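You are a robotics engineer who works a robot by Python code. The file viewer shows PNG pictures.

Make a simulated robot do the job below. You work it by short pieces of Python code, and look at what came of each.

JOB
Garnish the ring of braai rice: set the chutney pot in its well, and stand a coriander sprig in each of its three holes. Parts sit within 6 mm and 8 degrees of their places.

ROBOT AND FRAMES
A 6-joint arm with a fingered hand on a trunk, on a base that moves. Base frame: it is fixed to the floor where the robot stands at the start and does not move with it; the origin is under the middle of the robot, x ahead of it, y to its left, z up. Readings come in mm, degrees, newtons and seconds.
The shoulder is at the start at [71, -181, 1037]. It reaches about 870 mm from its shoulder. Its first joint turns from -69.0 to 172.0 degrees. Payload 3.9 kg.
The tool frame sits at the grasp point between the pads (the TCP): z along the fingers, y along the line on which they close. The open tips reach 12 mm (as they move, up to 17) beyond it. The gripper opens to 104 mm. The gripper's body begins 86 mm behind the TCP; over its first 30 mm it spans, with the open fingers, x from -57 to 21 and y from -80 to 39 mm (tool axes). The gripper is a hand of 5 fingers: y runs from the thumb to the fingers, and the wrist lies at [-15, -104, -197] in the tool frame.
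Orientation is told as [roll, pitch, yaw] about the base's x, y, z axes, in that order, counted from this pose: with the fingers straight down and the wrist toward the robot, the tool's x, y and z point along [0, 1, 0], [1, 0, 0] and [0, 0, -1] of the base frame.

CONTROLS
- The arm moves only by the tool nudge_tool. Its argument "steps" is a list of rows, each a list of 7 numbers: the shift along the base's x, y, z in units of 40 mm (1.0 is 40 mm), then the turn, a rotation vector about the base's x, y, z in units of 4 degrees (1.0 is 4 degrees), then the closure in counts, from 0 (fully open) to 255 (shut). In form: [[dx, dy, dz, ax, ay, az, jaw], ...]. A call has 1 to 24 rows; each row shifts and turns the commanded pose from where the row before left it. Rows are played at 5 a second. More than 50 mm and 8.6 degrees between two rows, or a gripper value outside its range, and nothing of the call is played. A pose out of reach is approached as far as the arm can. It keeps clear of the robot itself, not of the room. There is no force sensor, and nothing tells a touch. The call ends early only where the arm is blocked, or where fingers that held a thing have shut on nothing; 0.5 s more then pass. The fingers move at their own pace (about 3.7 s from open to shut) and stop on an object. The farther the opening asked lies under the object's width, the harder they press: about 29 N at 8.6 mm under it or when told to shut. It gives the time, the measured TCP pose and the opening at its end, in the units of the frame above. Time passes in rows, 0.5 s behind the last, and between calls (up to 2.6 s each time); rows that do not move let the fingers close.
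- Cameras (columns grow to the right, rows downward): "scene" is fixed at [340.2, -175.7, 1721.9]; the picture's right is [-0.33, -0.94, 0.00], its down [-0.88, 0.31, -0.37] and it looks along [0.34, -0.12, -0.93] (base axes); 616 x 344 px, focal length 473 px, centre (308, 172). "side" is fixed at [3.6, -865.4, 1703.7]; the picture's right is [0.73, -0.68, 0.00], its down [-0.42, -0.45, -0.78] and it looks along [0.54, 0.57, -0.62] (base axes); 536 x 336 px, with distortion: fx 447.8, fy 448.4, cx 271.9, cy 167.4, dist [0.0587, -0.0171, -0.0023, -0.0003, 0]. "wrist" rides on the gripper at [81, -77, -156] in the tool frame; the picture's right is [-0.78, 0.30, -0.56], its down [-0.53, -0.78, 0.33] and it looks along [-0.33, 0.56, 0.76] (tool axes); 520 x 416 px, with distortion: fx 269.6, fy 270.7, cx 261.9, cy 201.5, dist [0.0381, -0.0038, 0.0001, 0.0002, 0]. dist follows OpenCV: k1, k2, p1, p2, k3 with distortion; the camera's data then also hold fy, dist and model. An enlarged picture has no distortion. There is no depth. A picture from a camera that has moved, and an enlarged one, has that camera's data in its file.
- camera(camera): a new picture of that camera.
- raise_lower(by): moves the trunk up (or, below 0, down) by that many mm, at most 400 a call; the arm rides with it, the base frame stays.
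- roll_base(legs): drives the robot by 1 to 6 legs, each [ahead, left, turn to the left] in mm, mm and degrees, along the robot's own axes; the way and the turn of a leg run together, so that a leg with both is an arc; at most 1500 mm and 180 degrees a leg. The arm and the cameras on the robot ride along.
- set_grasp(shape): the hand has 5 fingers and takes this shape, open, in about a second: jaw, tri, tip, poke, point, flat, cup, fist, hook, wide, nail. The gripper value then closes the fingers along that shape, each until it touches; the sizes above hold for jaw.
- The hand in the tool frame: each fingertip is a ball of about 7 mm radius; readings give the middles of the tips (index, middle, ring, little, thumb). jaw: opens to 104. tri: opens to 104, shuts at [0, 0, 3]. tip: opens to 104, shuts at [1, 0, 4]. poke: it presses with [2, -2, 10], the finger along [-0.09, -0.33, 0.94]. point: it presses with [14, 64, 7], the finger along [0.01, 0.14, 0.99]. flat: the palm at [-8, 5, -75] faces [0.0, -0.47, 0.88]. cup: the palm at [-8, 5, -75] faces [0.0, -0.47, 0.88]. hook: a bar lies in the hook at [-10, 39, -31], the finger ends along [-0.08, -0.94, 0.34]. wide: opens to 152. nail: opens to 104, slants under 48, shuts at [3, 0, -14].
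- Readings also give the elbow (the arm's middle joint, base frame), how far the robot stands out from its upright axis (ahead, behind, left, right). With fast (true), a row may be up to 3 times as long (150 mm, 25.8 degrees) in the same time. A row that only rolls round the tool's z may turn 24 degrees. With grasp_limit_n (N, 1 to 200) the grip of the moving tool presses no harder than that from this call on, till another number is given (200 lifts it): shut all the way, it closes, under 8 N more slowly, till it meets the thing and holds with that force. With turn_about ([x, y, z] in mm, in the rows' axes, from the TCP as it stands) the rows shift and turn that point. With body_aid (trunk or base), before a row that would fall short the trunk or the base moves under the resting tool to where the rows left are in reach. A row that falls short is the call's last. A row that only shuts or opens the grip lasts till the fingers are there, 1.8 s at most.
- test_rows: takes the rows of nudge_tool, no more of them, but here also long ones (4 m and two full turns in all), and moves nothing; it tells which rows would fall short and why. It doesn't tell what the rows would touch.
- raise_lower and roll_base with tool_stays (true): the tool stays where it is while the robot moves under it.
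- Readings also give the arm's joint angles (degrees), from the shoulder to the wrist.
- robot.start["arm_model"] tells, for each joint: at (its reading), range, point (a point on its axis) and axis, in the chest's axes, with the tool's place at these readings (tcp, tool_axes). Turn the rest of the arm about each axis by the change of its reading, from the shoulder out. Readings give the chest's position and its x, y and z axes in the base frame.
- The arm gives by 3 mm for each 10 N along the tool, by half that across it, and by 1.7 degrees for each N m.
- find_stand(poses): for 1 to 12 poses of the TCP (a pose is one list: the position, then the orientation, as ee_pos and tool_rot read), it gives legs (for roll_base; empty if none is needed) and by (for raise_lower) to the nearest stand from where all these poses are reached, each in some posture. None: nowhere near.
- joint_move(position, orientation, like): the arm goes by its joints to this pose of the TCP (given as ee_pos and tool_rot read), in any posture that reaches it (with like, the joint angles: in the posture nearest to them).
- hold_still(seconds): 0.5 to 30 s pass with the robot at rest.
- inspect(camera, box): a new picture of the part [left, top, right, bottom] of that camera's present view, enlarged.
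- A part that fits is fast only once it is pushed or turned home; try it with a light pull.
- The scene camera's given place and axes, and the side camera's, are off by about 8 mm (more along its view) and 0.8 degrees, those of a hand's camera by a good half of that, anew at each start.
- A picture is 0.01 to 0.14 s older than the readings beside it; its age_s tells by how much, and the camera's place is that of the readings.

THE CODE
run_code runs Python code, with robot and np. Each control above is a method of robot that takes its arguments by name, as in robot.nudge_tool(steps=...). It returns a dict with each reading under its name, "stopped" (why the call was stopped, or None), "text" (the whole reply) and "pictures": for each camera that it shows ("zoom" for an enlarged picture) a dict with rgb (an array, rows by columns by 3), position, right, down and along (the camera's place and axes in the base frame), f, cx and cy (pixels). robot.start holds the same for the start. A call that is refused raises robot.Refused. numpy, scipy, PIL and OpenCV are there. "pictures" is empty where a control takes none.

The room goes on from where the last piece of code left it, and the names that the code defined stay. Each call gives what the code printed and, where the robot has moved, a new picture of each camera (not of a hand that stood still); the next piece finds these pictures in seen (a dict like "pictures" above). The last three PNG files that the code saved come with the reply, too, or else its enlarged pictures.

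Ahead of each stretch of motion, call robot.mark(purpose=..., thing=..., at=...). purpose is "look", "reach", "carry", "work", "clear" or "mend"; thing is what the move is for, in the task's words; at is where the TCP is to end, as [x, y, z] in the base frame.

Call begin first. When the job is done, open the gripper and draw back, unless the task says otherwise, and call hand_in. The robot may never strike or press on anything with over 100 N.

Request:
begin()

```text
The code runs in /workdir/runs/start0.
clock: 0.0
ee_pos: [327.1, -369.9, 1120.3]
tool_rot: [0.0, -0.1, 0.0]
opening: 103.9
shape: jaw
fingertips: [[5.9, 57.9, 2.7], [-11.5, 59.4, 3.4], [-28.7, 59.0, -0.7], [-42.5, 56.8, -19.8], [0.0, -59.1, 1.6]]
joint angles: [67.5, 110.7, 0.0, 129.9, 116.4, -90.5, 36.8]
elbow: [-7.9, -491.0, 1132.8]
trunk travel left (down, up): [-156.0, 301.0]
robot x, y, heading: [0.7, 0.5, 0.0]
stands out: [402.0, 284.0, 284.0, 574.0]
chest position: [34.2, -3.8, 1045.2]
chest axes: [[0.972, 0.0009, -0.2348], [0.0, 1.0, 0.0037], [0.2348, -0.0036, 0.972]]
at 0 s; pictures: scene, wrist, side
```

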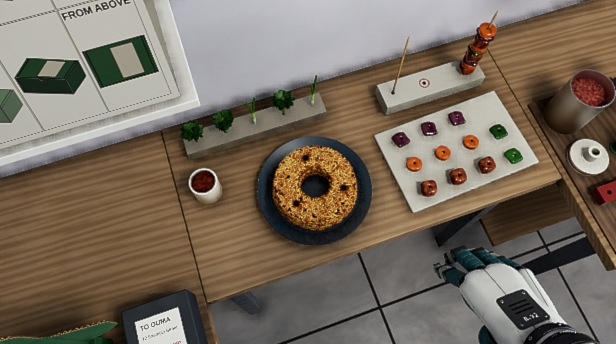

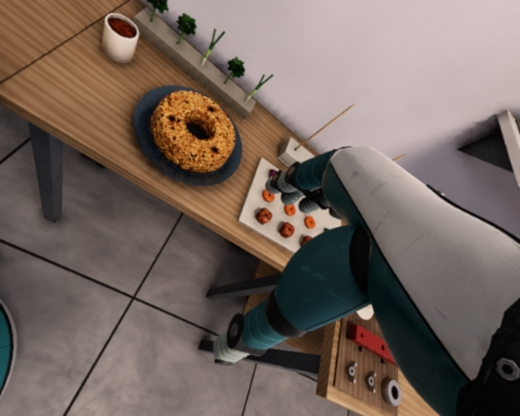

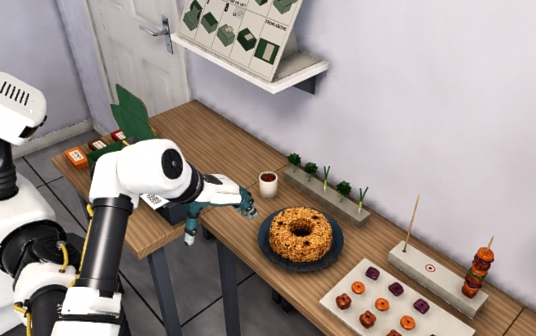

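```python
print(robot.start.keys())
print(robot.start['arm_model'])
for k,v in robot.start['pictures'].items():
    print(k,{a:b for a,b in v.items() if a!='rgb'})
r1=robot.inspect(camera='scene',box=[170,60,340,170])
r2=robot.inspect(camera='scene',box=[250,130,380,250])
r3=robot.inspect(camera='side',box=[250,140,380,230])
for r in (r1,r2,r3):
    print(r['text'])
    z=r['pictures']['zoom'];print(z['rgb'].shape,{a:b for a,b in z.items() if a!='rgb'})
```

```text
dict_keys(['stopped', 'text', 'clock', 'ee_pos', 'tool_rot', 'opening', 'shape', 'fingertips', 'joint angles', 'elbow', 'trunk travel left (down, up)', 'robot x, y, heading', 'stands out', 'chest position', 'chest axes', 'pictures', 'arm_model'])
{'at': [67.52, 110.68, 0.0, 129.89, 116.43, -90.49, 36.79], 'range': [[-66.0, 170.0], [-23.0, 147.0], [0.0, 0.0], [2.0, 144.0], [-164.0, 164.0], [-115.0, 115.0], [-172.0, 172.0]], 'point': [[38.8, -107.8, 1.3], [38.7, -177.5, 1.5], [6.2, -270.3, 15.2], [-58.2, -486.7, 74.9], [-9.6, -449.7, 155.9], [117.4, -375.0, 312.7], [159.9, -375.3, 277.7]], 'axis': [[-0.0009, -1.0, 0.0036], [-0.3817, -0.003, -0.9243], [0.0, 0.0, 0.0], [-0.8645, 0.3551, 0.3558], [0.5027, 0.6018, 0.6206], [0.3791, -0.7986, 0.4674], [0.7726, -0.0048, -0.6349]], 'slides': [False, False, False, False, False, False, False], 'tcp': [265.3, -361.2, 145.4], 'tool_axes': [[0.0014, 1.0, -0.0059], [0.972, 0.0, 0.2349], [0.2349, -0.0061, -0.972]]}
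scene {'position': array([ 340.2, -175.7, 1721.9]), 'right': array([-0.333 , -0.9429,  0.    ]), 'down': array([-0.8777,  0.31  , -0.3655]), 'along': array([ 0.3446, -0.1217, -0.9308]), 'f': 472.6, 'cx': 308.0, 'cy': 172.0, 'age_s': 0.048}
wrist {'position': array([ 247.9, -287.9, 1276.4]), 'right': array([ 0.2973, -0.7768,  0.5551]), 'down': array([-0.7781, -0.5341, -0.3307]), 'along': array([ 0.5533, -0.3336, -0.7633]), 'f': 269.6, 'cx': 261.9, 'cy': 201.5, 'fy': 270.7, 'dist': array([ 0.0381, -0.0038,  0.0001,  0.0002,  0.    ]), 'model': 'radial', 'age_s': 0.041}
side {'position': array([   3.6, -865.4, 1703.7]), 'right': array([ 0.7291, -0.6844,  0.    ]), 'down': array([-0.4241, -0.4519, -0.7848]), 'along': array([ 0.5371,  0.5722, -0.6197]), 'f': 447.8, 'cx': 271.9, 'cy': 167.4, 'fy': 448.4, 'dist': array([ 0.0587, -0.0171, -0.0023, -0.0003,  0.    ]), 'model': 'radial', 'age_s': 0.042}
3.13 times; it has an f, cx and cy of its own
(344, 616, 3) {'position': array([ 340.2, -175.7, 1721.9]), 'right': array([-0.333 , -0.9429,  0.    ]), 'down': array([-0.8777,  0.31  , -0.3655]), 'along': array([ 0.3446, -0.1217, -0.9308]), 'f': 1477.8, 'cx': 473.7, 'cy': 350.3, 'age_s': 0.048}
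2.87 times; it has an f, cx and cy of its own
(344, 616, 3) {'position': array([ 340.2, -175.7, 1721.9]), 'right': array([-0.333 , -0.9429,  0.    ]), 'down': array([-0.8777,  0.31  , -0.3655]), 'along': array([ 0.3446, -0.1217, -0.9308]), 'f': 1354.7, 'cx': 287.9, 'cy': 120.4, 'age_s': 0.048}
3.69 times; it has an f, cx and cy of its own
(332, 536, 3) {'position': array([   3.6, -865.4, 1703.7]), 'right': array([ 0.7291, -0.6844,  0.    ]), 'down': array([-0.4241, -0.4519, -0.7848]), 'along': array([ 0.5371,  0.5722, -0.6197]), 'f': 1654.5, 'cx': 109.3, 'cy': 100.8, 'age_s': 0.042}
at 0 s; pictures: 002_zoom.png, 003_zoom.png, 004_zoom.png
```

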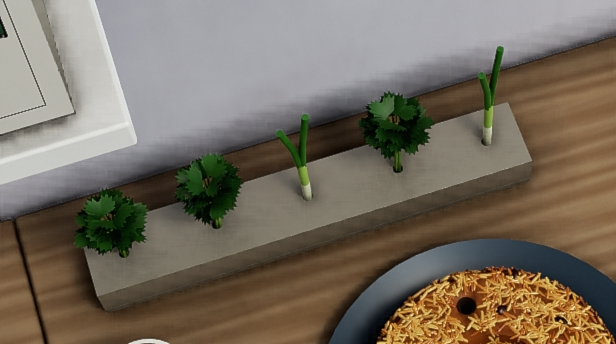

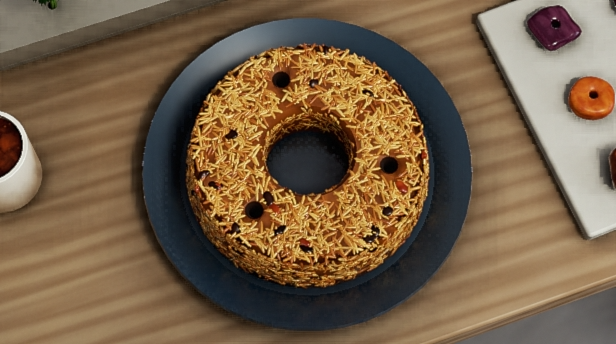

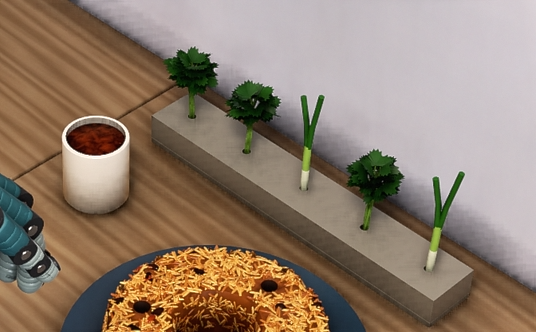

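```python
import cv2
from PIL import Image
Z={}
def zoom(name,cam,box,save=True,scale=2):
    r=robot.inspect(camera=cam,box=box)
    z=r['pictures']['zoom'];Z[name]=z
    if save:
        im=Image.fromarray(z['rgb']); im=im.resize((im.width*scale,im.height*scale),Image.LANCZOS); im.save(name+'.png')
    return z
def ray(p,u,v):
    if 'dist' in p and p.get('dist') is not None:
        K=np.array([[p['f'],0,p['cx']],[0,p.get('fy',p['f']),p['cy']],[0,0,1]])
        x,y=cv2.undistortPoints(np.array([[[u,v]]],float),K,np.array(p['dist']))[0,0]
    else:
        x=(u-p['cx'])/p['f'];y=(v-p['cy'])/p['f']
    d=np.array(p['along'])+x*np.array(p['right'])+y*np.array(p['down'])
    return np.array(p['position'],float),d/np.linalg.norm(d)
def proj(p,X):
    X=np.atleast_2d(np.array(X,float))-np.array(p['position'])
    x=X@p['right']/(X@p['along']);y=X@p['down']/(X@p['along'])
    if 'dist' in p and p.get('dist') is not None:
        k1,k2,p1,p2,k3=p['dist'];r2=x*x+y*y;s=1+k1*r2+k2*r2**2+k3*r2**3
        x,y=x*s+2*p1*x*y+p2*(r2+2*x*x),y*s+p1*(r2+2*y*y)+2*p2*x*y
    return np.c_[x*p['f']+p['cx'],y*p.get('fy',p['f'])+p['cy']]
def tri(rays):
    A=np.zeros((3,3));b=np.zeros(3)
    for o,d in rays:
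        M=np.eye(3)-np.outer(d,d);A+=M;b+=M@o
    X=np.linalg.solve(A,b)
    return X,[np.linalg.norm(np.cross(X-o,d)) for o,d in rays]
def atz(p,u,v,z):
    o,d=ray(p,u,v);return o+d*(z-o[2])/d[2]
np.set_printoptions(precision=2,suppress=True)
zoom('ring_sc','scene',[265,142,365,234]);zoom('ring_si','side',[255,203,347,273]);zoom('ring_wr','wrist',[130,80,250,190])
```

```text
at 0 s; pictures: ring_sc.png, ring_si.png, ring_wr.png
```

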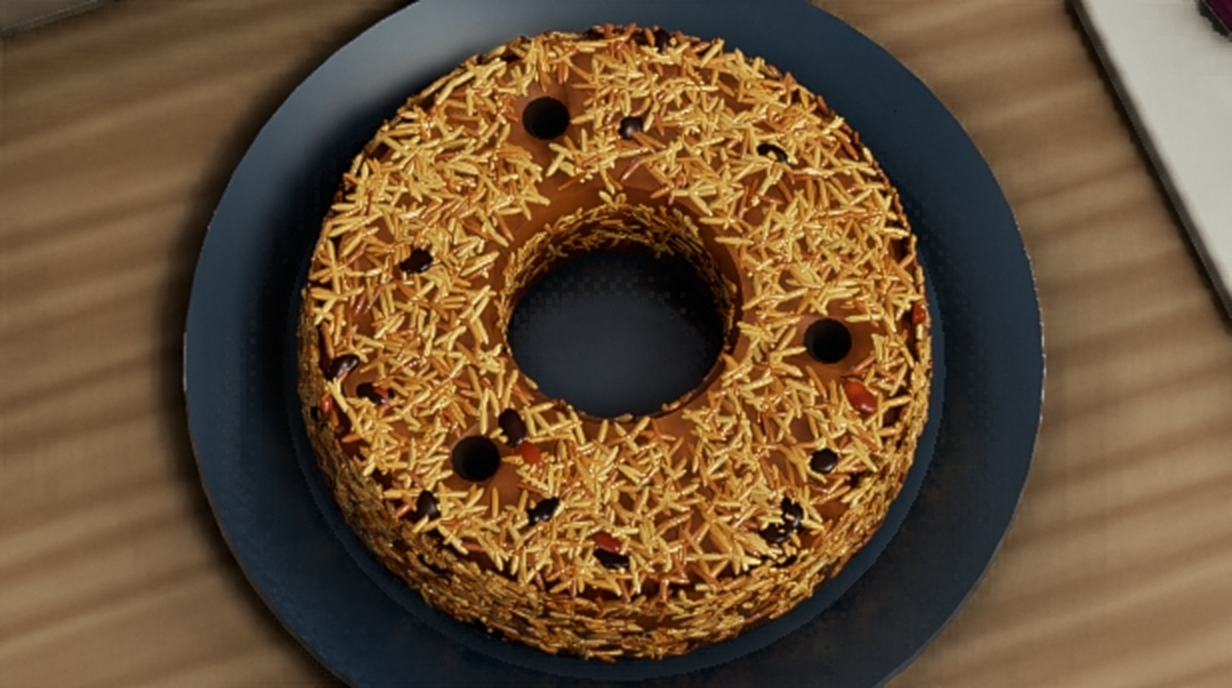

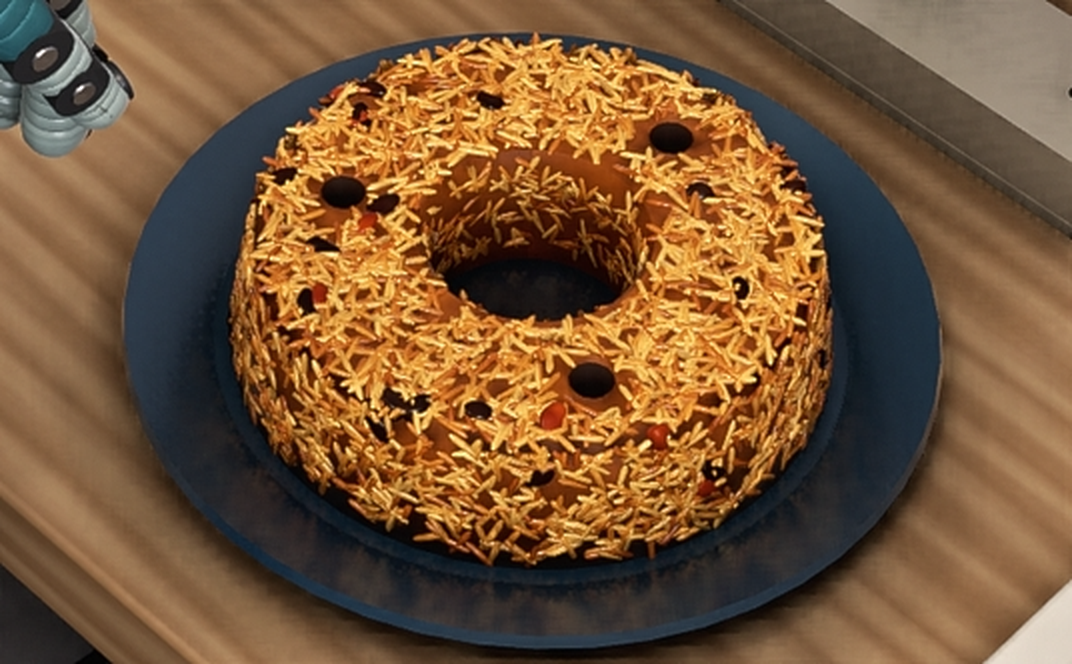

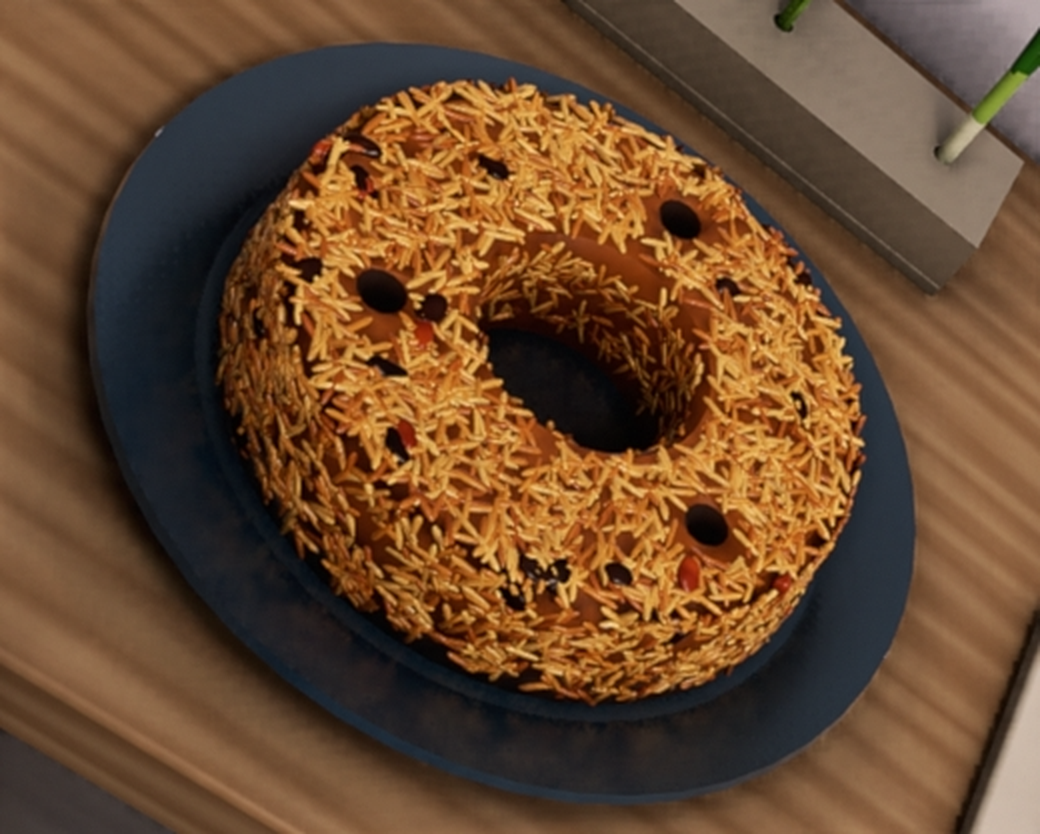

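```python
def R2(name,u,v,s=2): # coordinates in the saved (scaled) picture
    return ray(Z[name],(u+0.5)/s-0.5,(v+0.5)/s-0.5)
obs={'H1':{'ring_sc':(546,118),'ring_si':(671,137),'ring_wr':(680,219)},
'H2':{'ring_sc':(476,459),'ring_si':(343,191),'ring_wr':(381,291)},
'H3':{'ring_sc':(828,341),'ring_si':(591,380),'ring_wr':(707,525)}}
for k,o in obs.items():
    print(k,tri([R2(n,*uv) for n,uv in o.items()]))
    ns=list(o)
    for a,b in((0,1),(0,2),(1,2)):
        print('   ',ns[a],ns[b],tri([R2(n,*o[n]) for n in (ns[a],ns[b])]))
zoom('pot_sc','scene',[170,110,272,210]);zoom('pot_si','side',[250,145,340,201]);zoom('pot_wr','wrist',[95,0,205,80])
```

```text
H1 (array([ 704.12, -295.79,  822.64]), [np.float64(3.342361213736687), np.float64(2.161401554814927), np.float64(4.212880066968867)])
    ring_sc ring_si (array([ 702.82, -298.27,  823.42]), [np.float64(1.6442545684653183), np.float64(1.6442545684652077)])
    ring_sc ring_wr (array([ 701.32, -294.98,  828.69]), [np.float64(3.3770486888867226), np.float64(3.3770486888867133)])
    ring_si ring_wr (array([ 708.81, -292.33,  816.88]), [np.float64(2.1752250306049876), np.float64(2.175225030604576)])
H2 (array([ 617.78, -245.58,  822.38]), [np.float64(3.2538037965417685), np.float64(1.6709351064706532), np.float64(4.483213578349436)])
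    ring_sc ring_si (array([ 616.71, -248.38,  823.38]), [np.float64(0.8593185373287208), np.float64(0.8593185373286779)])
    ring_sc ring_wr (array([ 614.02, -245.02,  830.48]), [np.float64(3.3723118300219026), np.float64(3.372311830021816)])
    ring_si ring_wr (array([ 624.26, -240.55,  813.71]), [np.float64(1.448524071493424), np.float64(1.4485240714934262)])
H3 (array([ 617.08, -345.82,  823.16]), [np.float64(3.2490395703409503), np.float64(1.5442192959782686), np.float64(3.6635653806495525)])
    ring_sc ring_si (array([ 615.61, -348.1 ,  824.89]), [np.float64(1.4329736793612702), np.float64(1.4329736793613328)])
    ring_sc ring_wr (array([ 615.33, -344.94,  828.  ]), [np.float64(3.224470299016002), np.float64(3.2244702990158434)])
    ring_si ring_wr (array([ 620.58, -343.03,  818.03]), [np.float64(1.4530220104833267), np.float64(1.4530220104835816)])
at 0 s; pictures: pot_sc.png, pot_si.png, pot_wr.png
```

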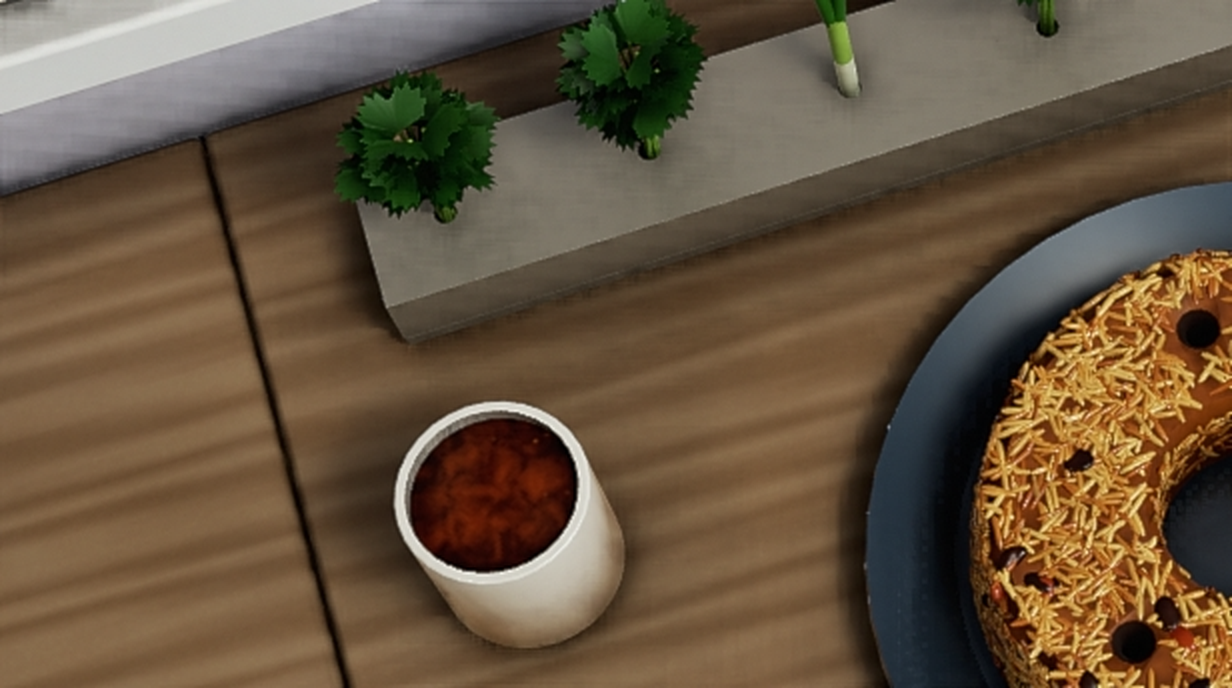

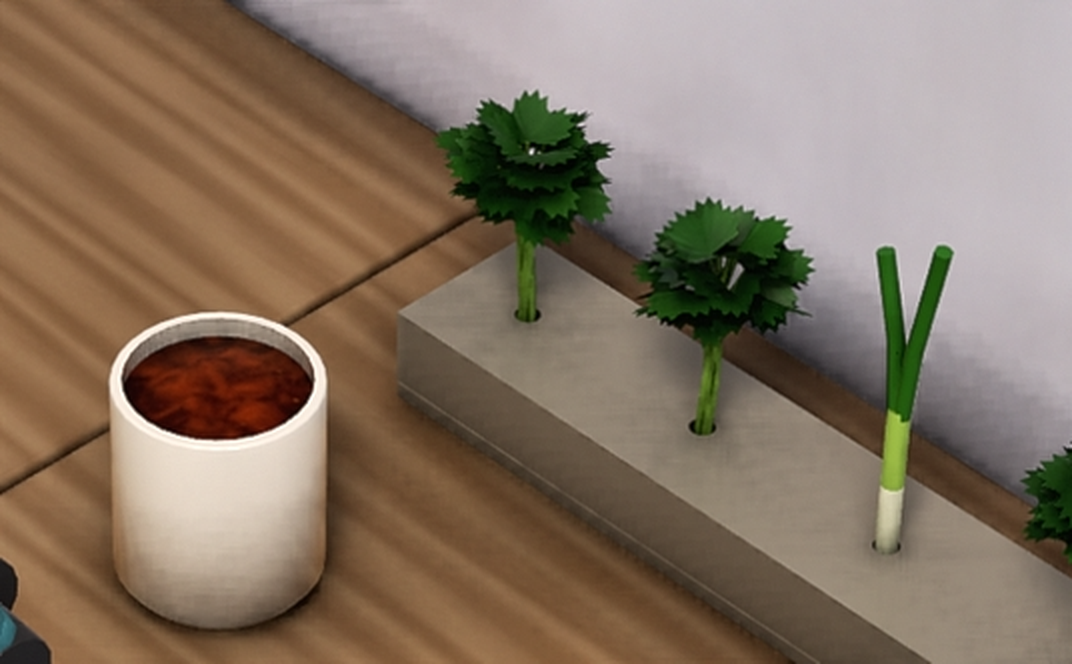

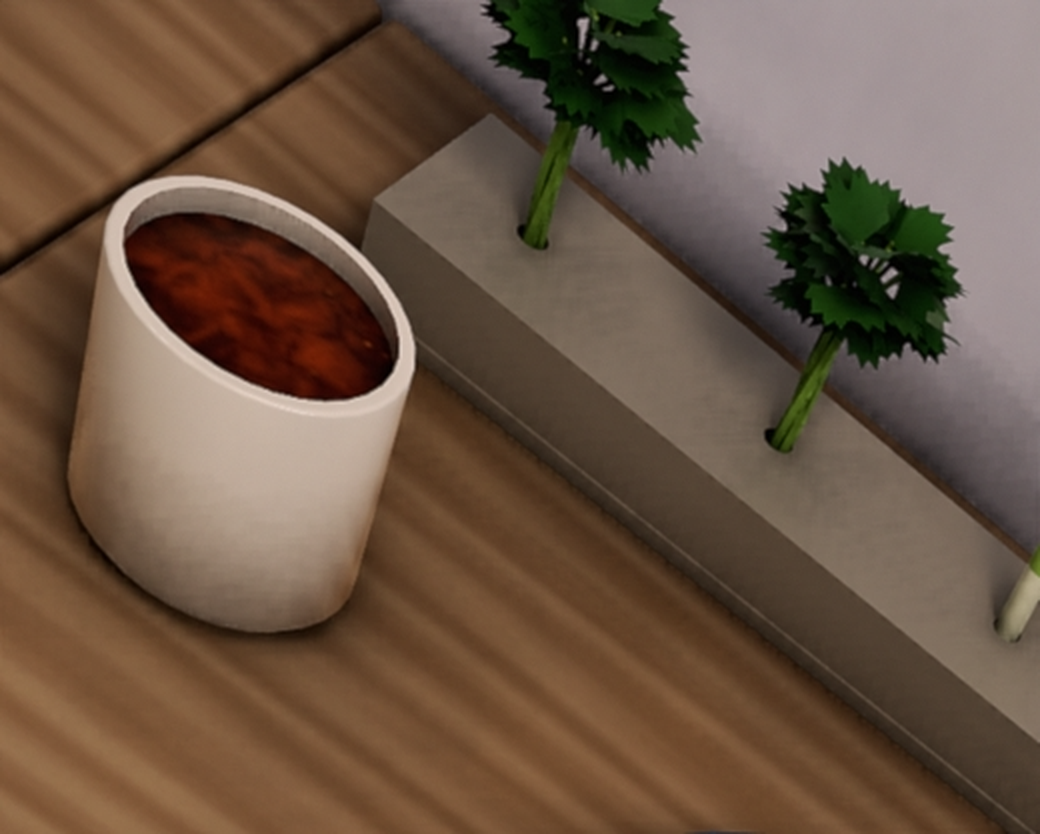

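```python
zoom('rack_sc','scene',[235,70,337,135]);zoom('rack_si','side',[305,172,395,232]);zoom('rack_wr','wrist',[185,30,295,118])
```

```text
at 0 s; pictures: rack_sc.png, rack_si.png, rack_wr.png
```

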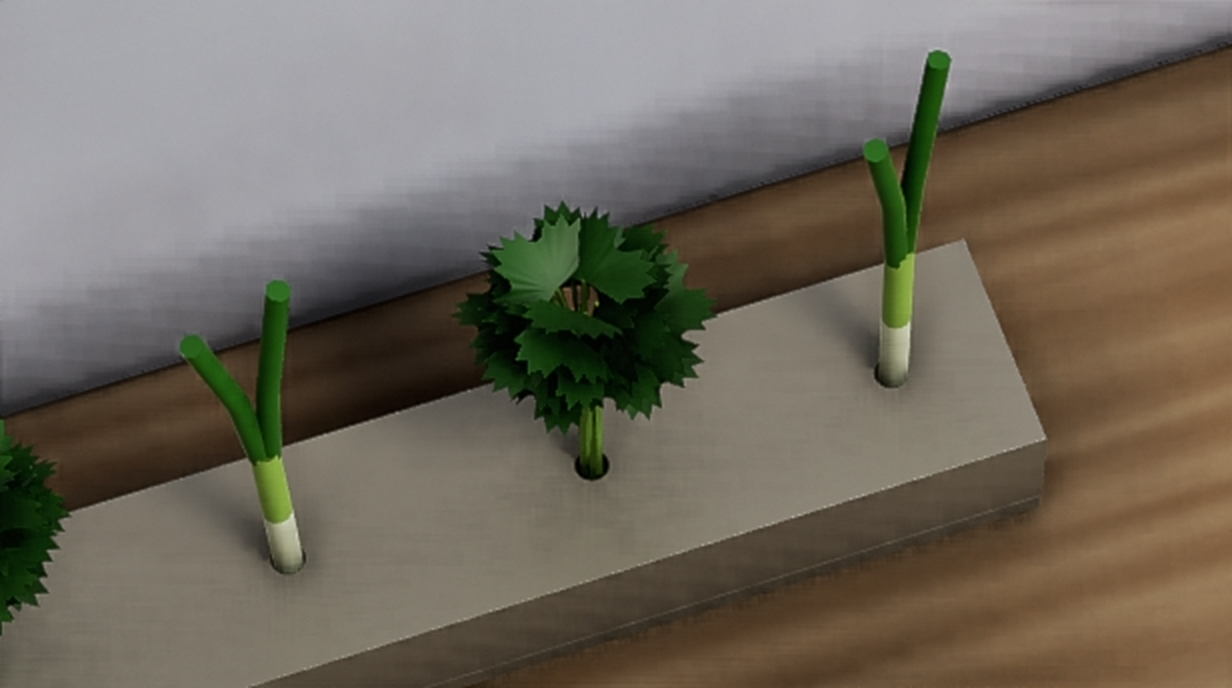

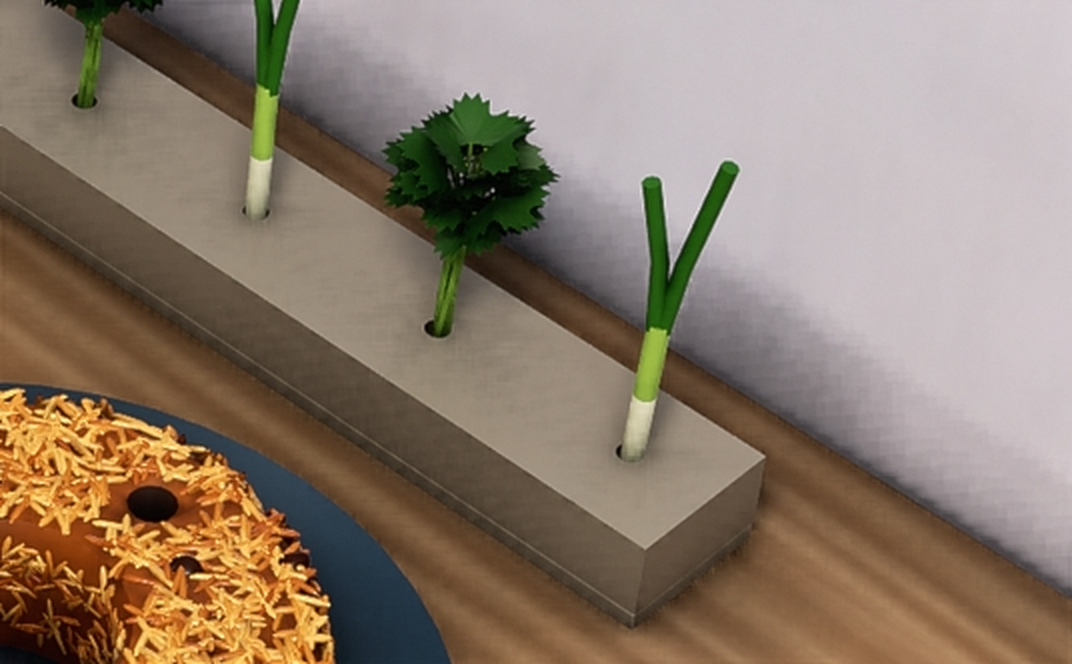

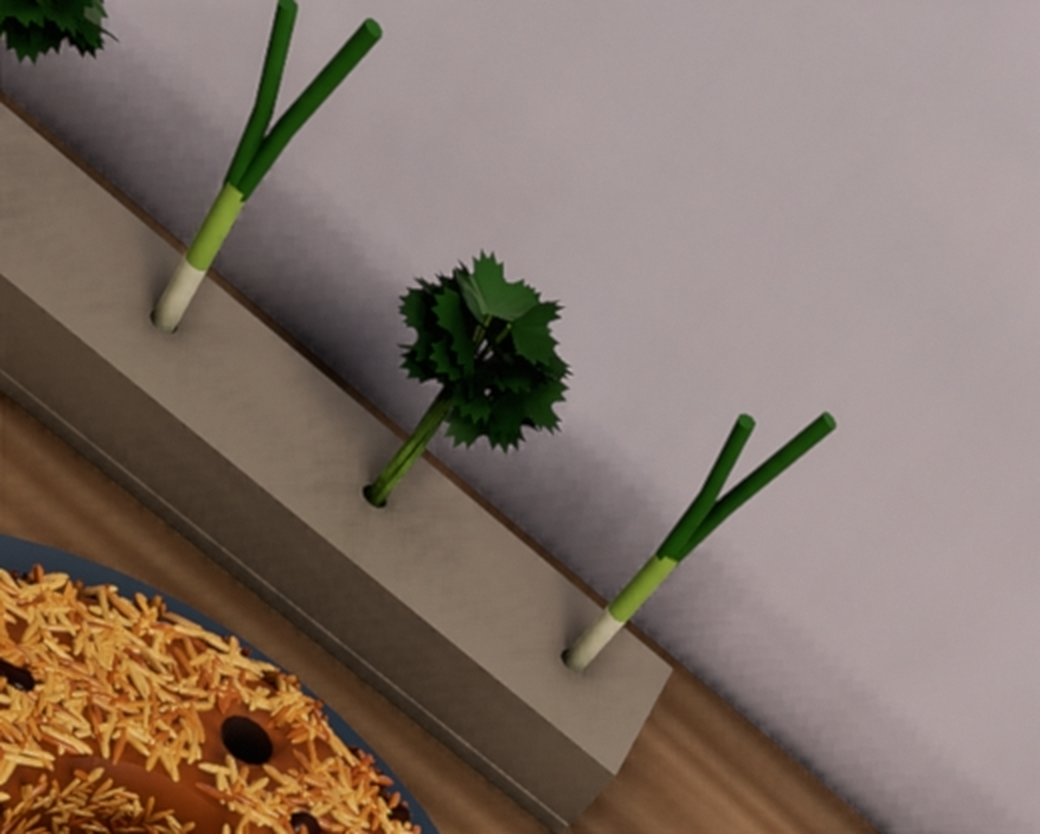

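```python
zoom('hand_sc','scene',[420,235,600,344]);zoom('hand_si','side',[150,165,280,255]);zoom('hand_wr','wrist',[170,140,420,380])
```

```text
at 0 s; pictures: hand_sc.png, hand_si.png, hand_wr.png
```

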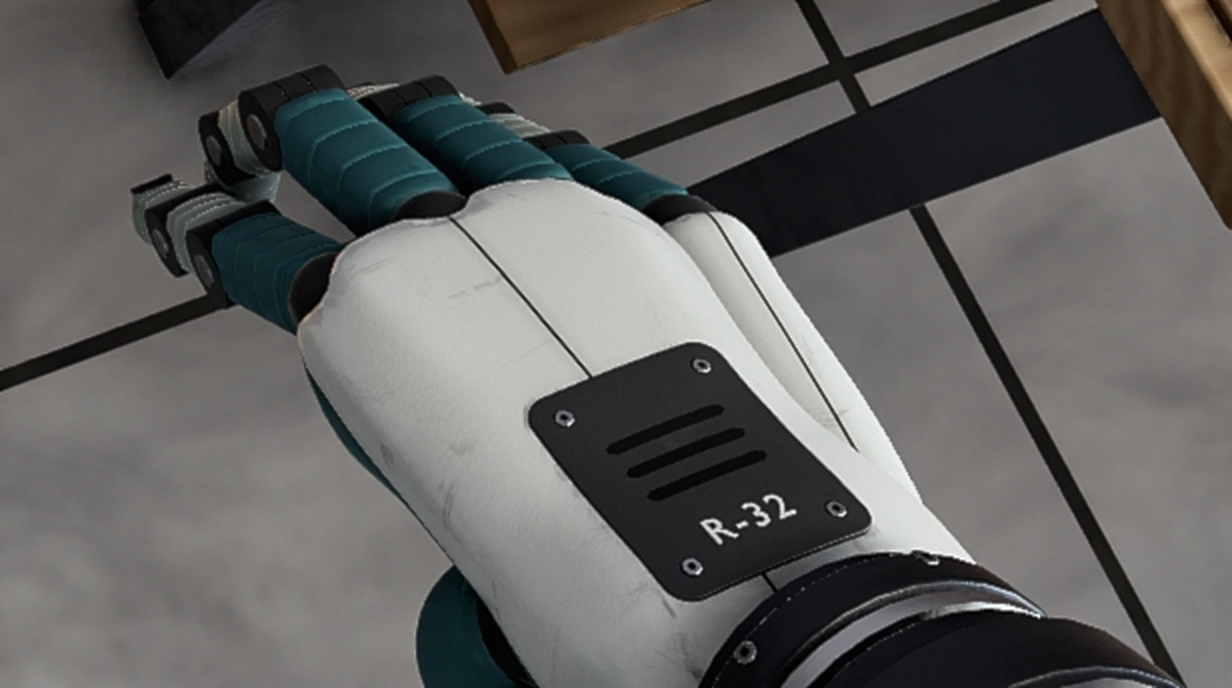

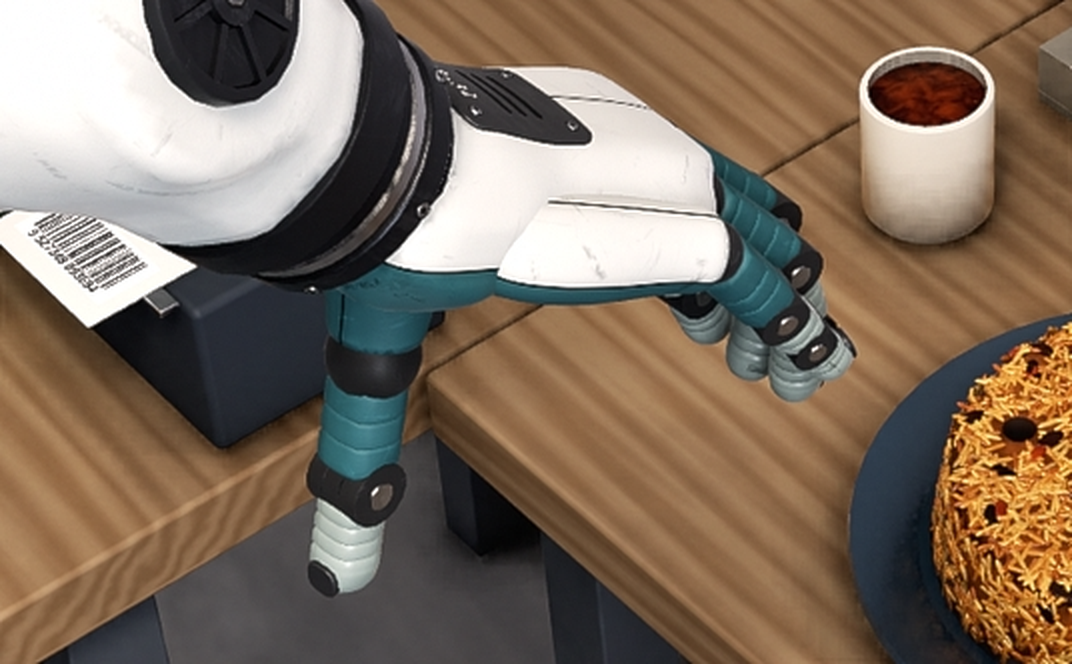

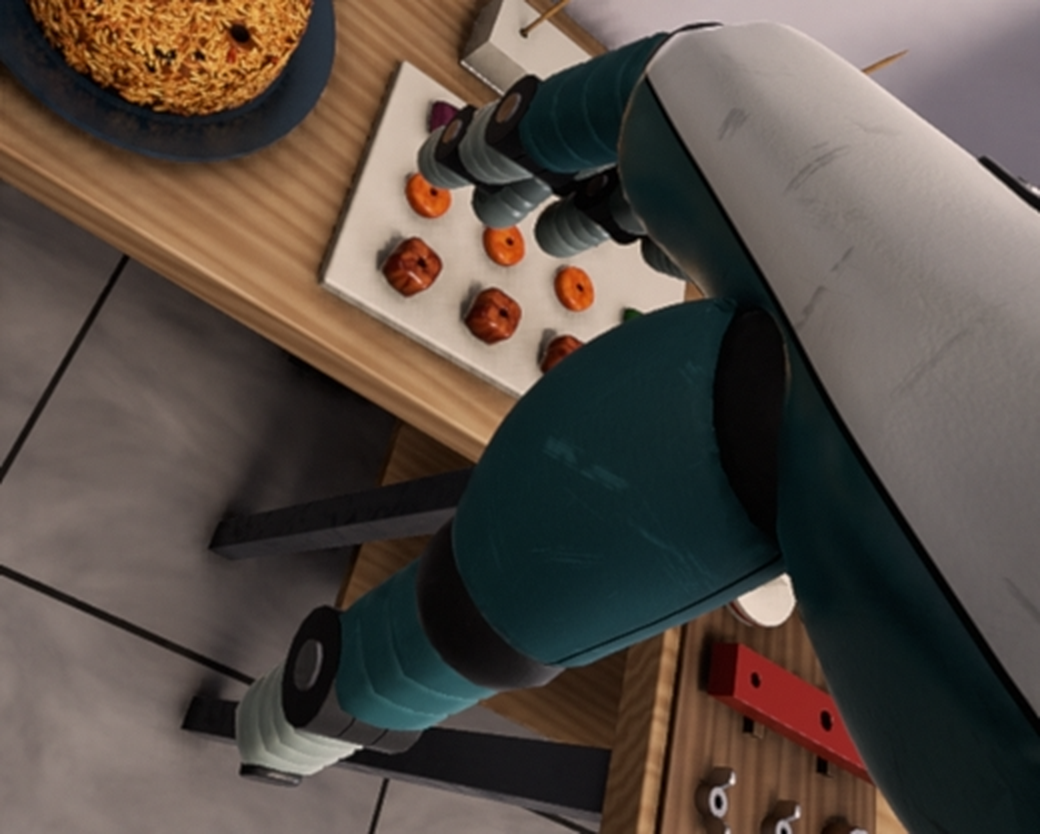

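```python
zoom('tray_sc','scene',[360,60,560,220]);zoom('tray_si','side',[315,225,495,336]);zoom('tray_wr','wrist',[225,130,365,260])
```

```text
at 0 s; pictures: tray_sc.png, tray_si.png, tray_wr.png
```

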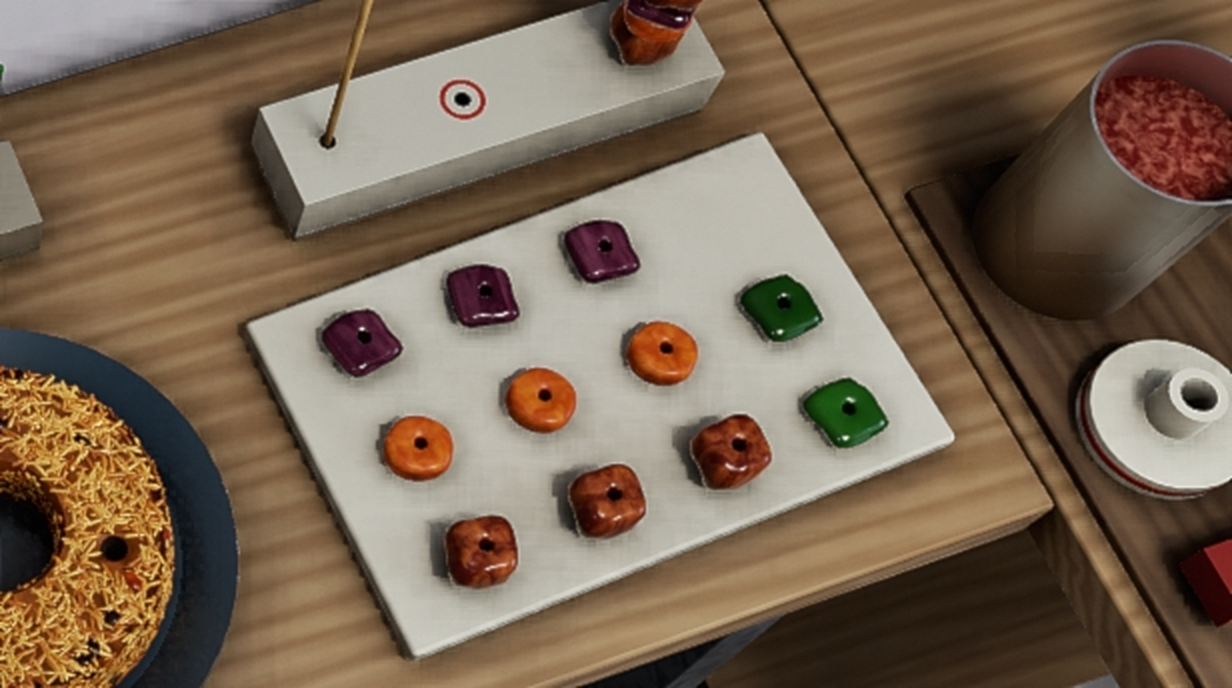

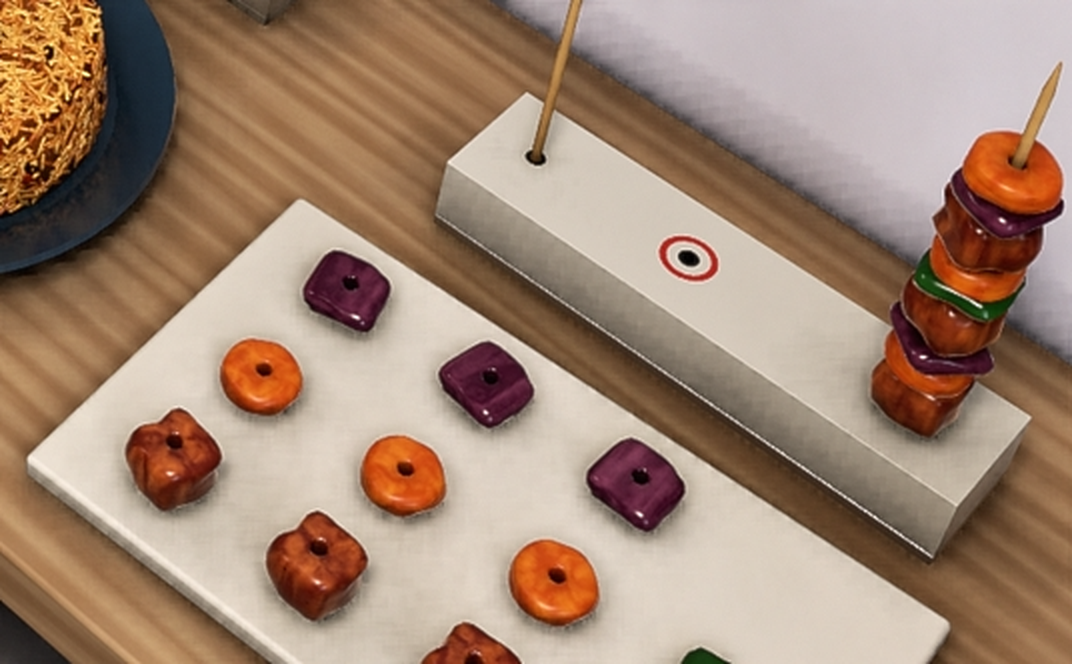

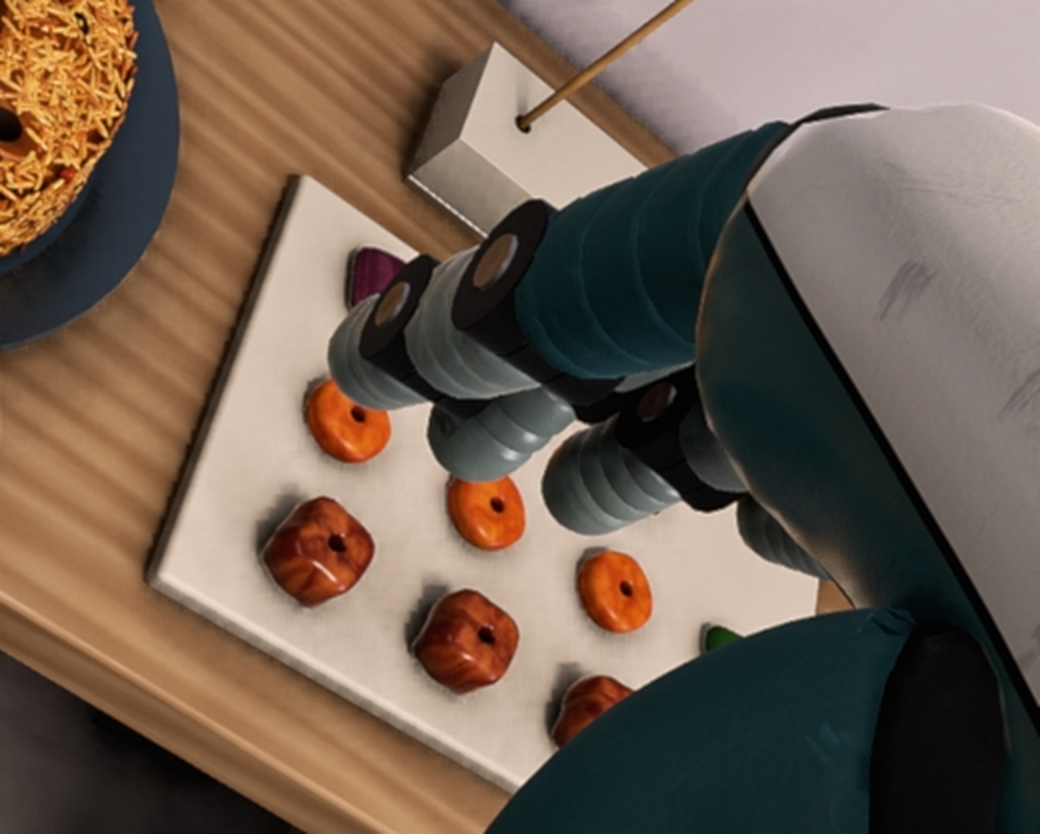

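```python
from scipy.spatial.transform import Rotation as Rot
from scipy.optimize import least_squares
R0=np.array([[0,1,0],[1,0,0],[0,0,-1]],float).T
def Rtool(rpy): return Rot.from_euler('xyz',rpy,degrees=True).as_matrix()@R0
def rpy_of(R): return Rot.from_matrix(R@R0.T).as_euler('xyz',degrees=True)
state=robot.start
CAM={};POSE={}
for n in Z:
    CAM[n]={'sc':'scene','si':'side','wr':'wrist'}[n[-2:]];POSE[n]=(np.array(state['ee_pos']),Rtool(state['tool_rot']))
_zoom=zoom
def zoom(name,cam,box,save=True,scale=2):
    z=_zoom(name,cam,box,save,scale);CAM[name]=cam;POSE[name]=(np.array(state['ee_pos']),Rtool(state['tool_rot']));return z
obs.update({
'S1':{'pot_sc':(445,212),'pot_si':(527,315),'pot_wr':(533,237)},
'S2':{'pot_sc':(649,149),'pot_si':(702,427),'pot_wr':(779,440)},
'O1':{'rack_sc':(288,560),'rack_si':(256,213),'rack_wr':(164,322)},
'S3':{'rack_sc':(591,466),'rack_si':(438,328),'rack_wr':(375,495)},
'O2':{'rack_sc':(891,374),'rack_si':(629,452),'rack_wr':(573,660)},
'rk1':{'pot_sc':(388,307),'pot_si':(399,312),'pot_wr':(375,200)},
'rk2':{'rack_sc':(1046,438),'rack_si':(645,549),'rack_wr':(615,774)},
'rk3':{'rack_sc':(964,240),'rack_si':(765,456),'rack_wr':(672,669)},
'o1a':{'rack_sc':(192,347),'pot_si':(886,251)},
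'o1b':{'rack_sc':(278,291),'pot_si':(944,250),'rack_wr':(372,28)},
'o2a':{'rack_sc':(876,150),'rack_si':(652,182),'rack_wr':(746,422)},
'o2b':{'rack_sc':(939,60),'rack_si':(730,167),'rack_wr':(828,421)},
'c1':{'tray_sc':(421,443),'tray_si':(264,369),'tray_wr':(358,413)},
'c2':{'tray_sc':(545,395),'tray_si':(405,468),'tray_wr':(497,505)},
'c3':{'tray_sc':(666,348),'tray_si':(557,575),'tray_wr':(626,588)},
'm1':{'tray_sc':(486,545),'tray_si':(174,441),'tray_wr':(337,543)},
'm2':{'tray_sc':(614,494),'tray_si':(318,547),'tray_wr':(486,635)},
'sk':{'tray_sc':(327,143),'tray_si':(536,158),'tray_wr':(523,123)},
'tg':{'tray_sc':(463,99),'tray_si':(688,258)},
'b1':{'tray_sc':(260,109),'tray_si':(528,93),'tray_wr':(495,43)},
'b2':{'tray_sc':(303,205),'tray_si':(447,163),'tray_wr':(461,137)},
'b3':{'tray_sc':(724,71),'tray_si':(956,505)},
'rk1b':{'pot_sc':(408,343),'pot_si':(399,395)},
'rk2b':{'rack_sc':(1039,508),'rack_si':(634,627)},
})
hobs={ # points fixed on the hand
'scr1':{'hand_sc':(564,418),'hand_si':(507,74)},
'scr2':{'hand_sc':(702,365),'hand_si':(572,126)},
'scr3':{'hand_sc':(837,509),'hand_si':(476,111)},
}
kobs=[('hand_si',(345,567),[0,-59.1,1.6]),('hand_si',(704,322),[5.9,57.9,2.7]),('hand_si',(750,357),[-11.5,59.4,3.4]),('hand_si',(795,377),[-28.7,59,-0.7]),
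('tray_wr',(368,361),[5.9,57.9,2.7]),('tray_wr',(473,436),[-11.5,59.4,3.4]),('tray_wr',(588,488),[-28.7,59,-0.7]),('hand_wr',(276,738),[0,-59.1,1.6])]
def S(uv,s=2): return (np.array(uv,float)+0.5)/s-0.5
def US(uv,s=2): return (np.array(uv,float)+0.5)*s-0.5
for n,uv,p in kobs:
    t,R=POSE[n];print(n,uv,US(proj(Z[n],t+R@np.array(p))))
cams=['scene','side','wrist']
ERR={c:np.zeros(6) for c in cams}
def corr(p,e):
    M=np.c_[p['right'],p['down'],p['along']];q=dict(p)
    q['position']=np.array(p['position'])+M@e[:3]
    M2=M@Rot.from_rotvec(np.radians(e[3:])).as_matrix()
    q['right'],q['down'],q['along']=M2.T;return q
def C(n): return corr(Z[n],ERR[CAM[n]])
P={};HP={}
def BA(verbose=True,ksig=1.5):
    names=list(obs);hn=list(hobs)
    x0=list(np.concatenate([ERR[c] for c in cams]))
    for k in names: x0+=list(tri([ray(C(n),*S(uv)) for n,uv in obs[k].items()])[0])
    for k in hn:
        rs=[]
        for n,uv in hobs[k].items():
            o,d=ray(C(n),*S(uv));t,R=POSE[n];rs.append((R.T@(o-t),R.T@d))
        x0+=list(tri(rs)[0])
    def res(x,lab=False):
        E={c:x[6*i:6*i+6] for i,c in enumerate(cams)};out=[];L=[]
        cc={}
        def cam(n):
            if n not in cc: cc[n]=corr(Z[n],E[CAM[n]])
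            return cc[n]
        def e(n,uv,X):
            c=cam(n);return (proj(c,X)[0]-S(uv))/c['f']*((X-c['position'])@c['along'])
        for c in cams:
            s=np.array([4,4,7,.5,.5,.5])*(0.55 if c=='wrist' else 1);out+=list(E[c]/s)
        PP={k:x[18+3*i:21+3*i] for i,k in enumerate(names)}
        for k in names:
            for n,uv in obs[k].items():
                r=e(n,uv,PP[k]);out+=list(r/0.4);L.append((k,n,r))
        for i,k in enumerate(hn):
            j=18+3*len(names)+3*i
            for n,uv in hobs[k].items():
                t,R=POSE[n];r=e(n,uv,t+R@x[j:j+3]);out+=list(r/0.6);L.append((k,n,r))
        for n,uv,p in kobs:
            t,R=POSE[n];r=e(n,uv,t+R@np.array(p));out+=list(r/ksig);L.append(('tip',n,r))
        for grp in (['H1','H2','H3'],['S1','S2','S3','O1','O2','rk1','rk2','rk3'],['sk','tg','b1','b2','b3'],['c1','c2','c3']):
            z=np.array([PP[k][2] for k in grp]);out+=list((z-z.mean())/0.3)
        return L if lab else np.array(out)
    s=least_squares(res,np.array(x0),loss='soft_l1',f_scale=2)
    for i,c in enumerate(cams): ERR[c]=s.x[6*i:6*i+6]
    for i,k in enumerate(names): P[k]=s.x[18+3*i:21+3*i]
    for i,k in enumerate(hn): j=18+3*len(names)+3*i;HP[k]=s.x[j:j+3]
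    sd=np.sqrt(np.diag(np.linalg.inv(s.jac.T@s.jac)))
    if verbose:
        print(ERR,s.cost)
        for i,k in enumerate(names): print(k,P[k],sd[18+3*i:21+3*i])
        print(HP)
        for k,n,r in res(s.x,True):
            if np.linalg.norm(r)>0.8: print('res',k,n,r)
BA()
```

```text
hand_si (345, 567) [[340.46 534.71]]
hand_si (704, 322) [[703.01 294.67]]
hand_si (750, 357) [[751.27 327.92]]
hand_si (795, 377) [[793.74 351.38]]
tray_wr (368, 361) [[400.26 352.65]]
tray_wr (473, 436) [[500.46 419.42]]
tray_wr (588, 488) [[615.1  481.07]]
hand_wr (276, 738) [[298.61 698.15]]
{'scene': array([-0.44,  0.24,  5.81,  0.05, -0.09,  0.22]), 'side': array([ 0.81, -2.48, -1.35,  0.32, -0.08,  0.03]), 'wrist': array([ 3.38, -1.57,  5.12,  0.11,  0.12,  0.21])} 21.859547545849622
H1 [ 700.85 -295.9   834.77] [2.75 1.57 2.56]
H2 [ 615.82 -246.39  834.77] [2.26 1.53 2.54]
H3 [ 615.23 -344.84  834.75] [2.21 1.29 2.54]
S1 [824.21 -94.21 812.63] [3.74 2.63 3.03]
S2 [ 823.89 -159.13  812.67] [3.67 2.33 3.03]
O1 [ 822.99 -224.13  812.6 ] [3.61 2.08 3.02]
S3 [ 822.91 -288.66  812.67] [3.57 1.9  3.02]
O2 [ 822.22 -353.46  812.71] [3.54 1.81 3.01]
rk1 [799.44 -69.7  812.67] [3.61 2.71 3.03]
rk2 [ 797.37 -378.1   812.62] [3.37 1.73 3.  ]
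rk3 [ 846.75 -378.35  812.61] [3.7  1.87 3.02]
o1a [ 822.89 -215.49  903.55] [3.48 2.06 2.57]
o1b [ 822.99 -233.17  913.35] [3.44 1.99 2.47]
o2a [ 819.97 -349.07  903.32] [3.37 1.76 2.49]
o2b [ 828.93 -364.74  912.61] [3.41 1.78 2.46]
c1 [ 625.1  -509.81  805.68] [2.4  1.52 2.8 ]
c2 [ 627.72 -577.38  805.73] [2.47 1.78 2.81]
c3 [ 630.75 -644.81  805.66] [2.57 2.08 2.83]
m1 [ 563.25 -512.47  819.  ] [2.05 1.41 2.63]
m2 [ 566.05 -580.    819.09] [2.14 1.68 2.68]
sk [ 786.72 -527.38  822.05] [3.33 1.92 2.93]
tg [ 786.3  -602.14  822.15] [3.39 2.19 2.93]
b1 [ 816.19 -503.29  821.85] [3.52 1.93 2.94]
b2 [ 757.2  -502.59  821.9 ] [3.13 1.79 2.92]
b3 [ 756.18 -735.59  821.96] [3.35 2.74 2.95]
rk1b [800.58 -69.19 782.71] [3.75 2.76 3.45]
rk2b [ 797.77 -377.9   783.48] [3.46 1.77 3.22]
{'scr1': array([  -1.86,    0.83, -116.21]), 'scr2': array([ -26.15,    0.61, -115.88]), 'scr3': array([ -26.36,  -23.94, -134.25])}
res b2 tray_sc [0.92 0.  ]
res tip hand_si [-0.58 -0.94]
res tip hand_si [ 0.79 -0.37]
res tip tray_wr [0.56 1.05]
res tip hand_wr [-0.37 -1.77]
at 0 s; pictures: none, as the robot has not moved
```

```python
BA(ksig=8)
def fitcircle(data,x0):
    # data: list of (name,[(u,v)...]); horizontal circle cx,cy,z,r
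    def res(x):
        out=[]
        for n,pts in data:
            for uv in pts:
                X=atz(C(n),*S(uv),x[2]);out.append(np.hypot(X[0]-x[0],X[1]-x[1])-x[3])
        return out
    s=least_squares(res,x0);return s.x,np.abs(s.fun).max()
potrim=[('pot_sc',[(394,497),(500,401),(591,487),(484,585),(423,431),(565,427),(561,556),(418,558)]),
('pot_si',[(109,382),(218,312),(327,381),(218,451)]),
('pot_wr',[(180,176),(104,240),(415,358),(335,418),(300,210),(200,377)])]
print('pot rim',fitcircle(potrim,[700,-80,850,30]))
zoom('shelf_sc','scene',[0,0,300,190]);zoom('shelf_si','side',[160,0,380,150]);zoom('spr_si','side',[325,175,365,205])
```

```text
{'scene': array([-1.27,  1.84,  4.11, -0.06, -0.11,  0.13]), 'side': array([ 0.1 , -2.04, -2.29,  0.31, -0.21,  0.02]), 'wrist': array([ 1.81, -0.59,  2.82,  0.09,  0.04,  0.12])} 19.058696315910687
H1 [ 698.2  -293.69  834.06] [4.32 2.61 4.64]
H2 [ 613.06 -244.24  834.08] [3.76 2.56 4.62]
H3 [ 612.61 -342.84  834.06] [3.72 2.4  4.62]
S1 [821.32 -91.56 811.8 ] [5.39 3.61 5.06]
S2 [ 821.09 -156.55  811.83] [5.33 3.3  5.06]
O1 [ 820.28 -221.64  811.76] [5.28 3.06 5.05]
S3 [ 820.28 -286.23  811.84] [5.25 2.91 5.05]
O2 [ 819.68 -351.1   811.87] [5.22 2.85 5.05]
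rk1 [796.51 -67.04 811.85] [5.22 3.69 5.06]
rk2 [ 794.87 -375.81  811.78] [5.03 2.8  5.04]
rk3 [ 844.24 -375.98  811.77] [5.42 2.92 5.05]
o1a [ 820.33 -213.01  902.75] [5.12 3.01 4.46]
o1b [ 820.47 -230.71  912.58] [5.09 2.95 4.37]
o2a [ 817.61 -346.74  902.51] [5.02 2.78 4.4 ]
o2b [ 826.61 -362.41  911.8 ] [5.07 2.8  4.36]
c1 [ 622.64 -507.96  805.  ] [3.9  2.71 4.88]
c2 [ 625.36 -575.59  805.06] [3.95 2.99 4.88]
c3 [ 628.48 -643.08  804.99] [4.02 3.33 4.9 ]
m1 [ 560.78 -510.75  818.38] [3.51 2.62 4.71]
m2 [ 563.67 -578.35  818.49] [3.57 2.9  4.74]
sk [ 784.43 -525.26  821.22] [4.95 3.08 4.94]
tg [ 784.11 -600.08  821.32] [4.99 3.38 4.94]
b1 [ 813.87 -501.09  821.01] [5.17 3.06 4.95]
b2 [ 754.87 -500.51  821.07] [4.72 2.94 4.93]
b3 [ 754.17 -733.69  821.13] [4.87 4.03 4.95]
rk1b [797.54 -66.56 781.97] [5.37 3.75 5.46]
rk2b [ 795.21 -375.6   782.64] [5.11 2.84 5.26]
{'scr1': array([  -0.68,   -1.48, -116.05]), 'scr2': array([ -25.  ,   -1.66, -115.72]), 'scr3': array([ -25.29,  -26.23, -134.14])}
res b2 tray_sc [0.92 0.  ]
res tip hand_si [ 2.15 -1.74]
res tip hand_si [ 2.98 -0.61]
res tip hand_si [ 3.49 -1.05]
res tip hand_si [ 2.77 -0.14]
res tip tray_wr [ 2.23 -0.3 ]
res tip tray_wr [ 1.92 -1.31]
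res tip tray_wr [2.11 0.  ]
res tip hand_wr [ 1.62 -4.14]
pot rim (array([713.56, -85.07, 845.07,  28.12]), np.float64(0.575592772357453))
at 0 s; pictures: shelf_sc.png, shelf_si.png, spr_si.png
```

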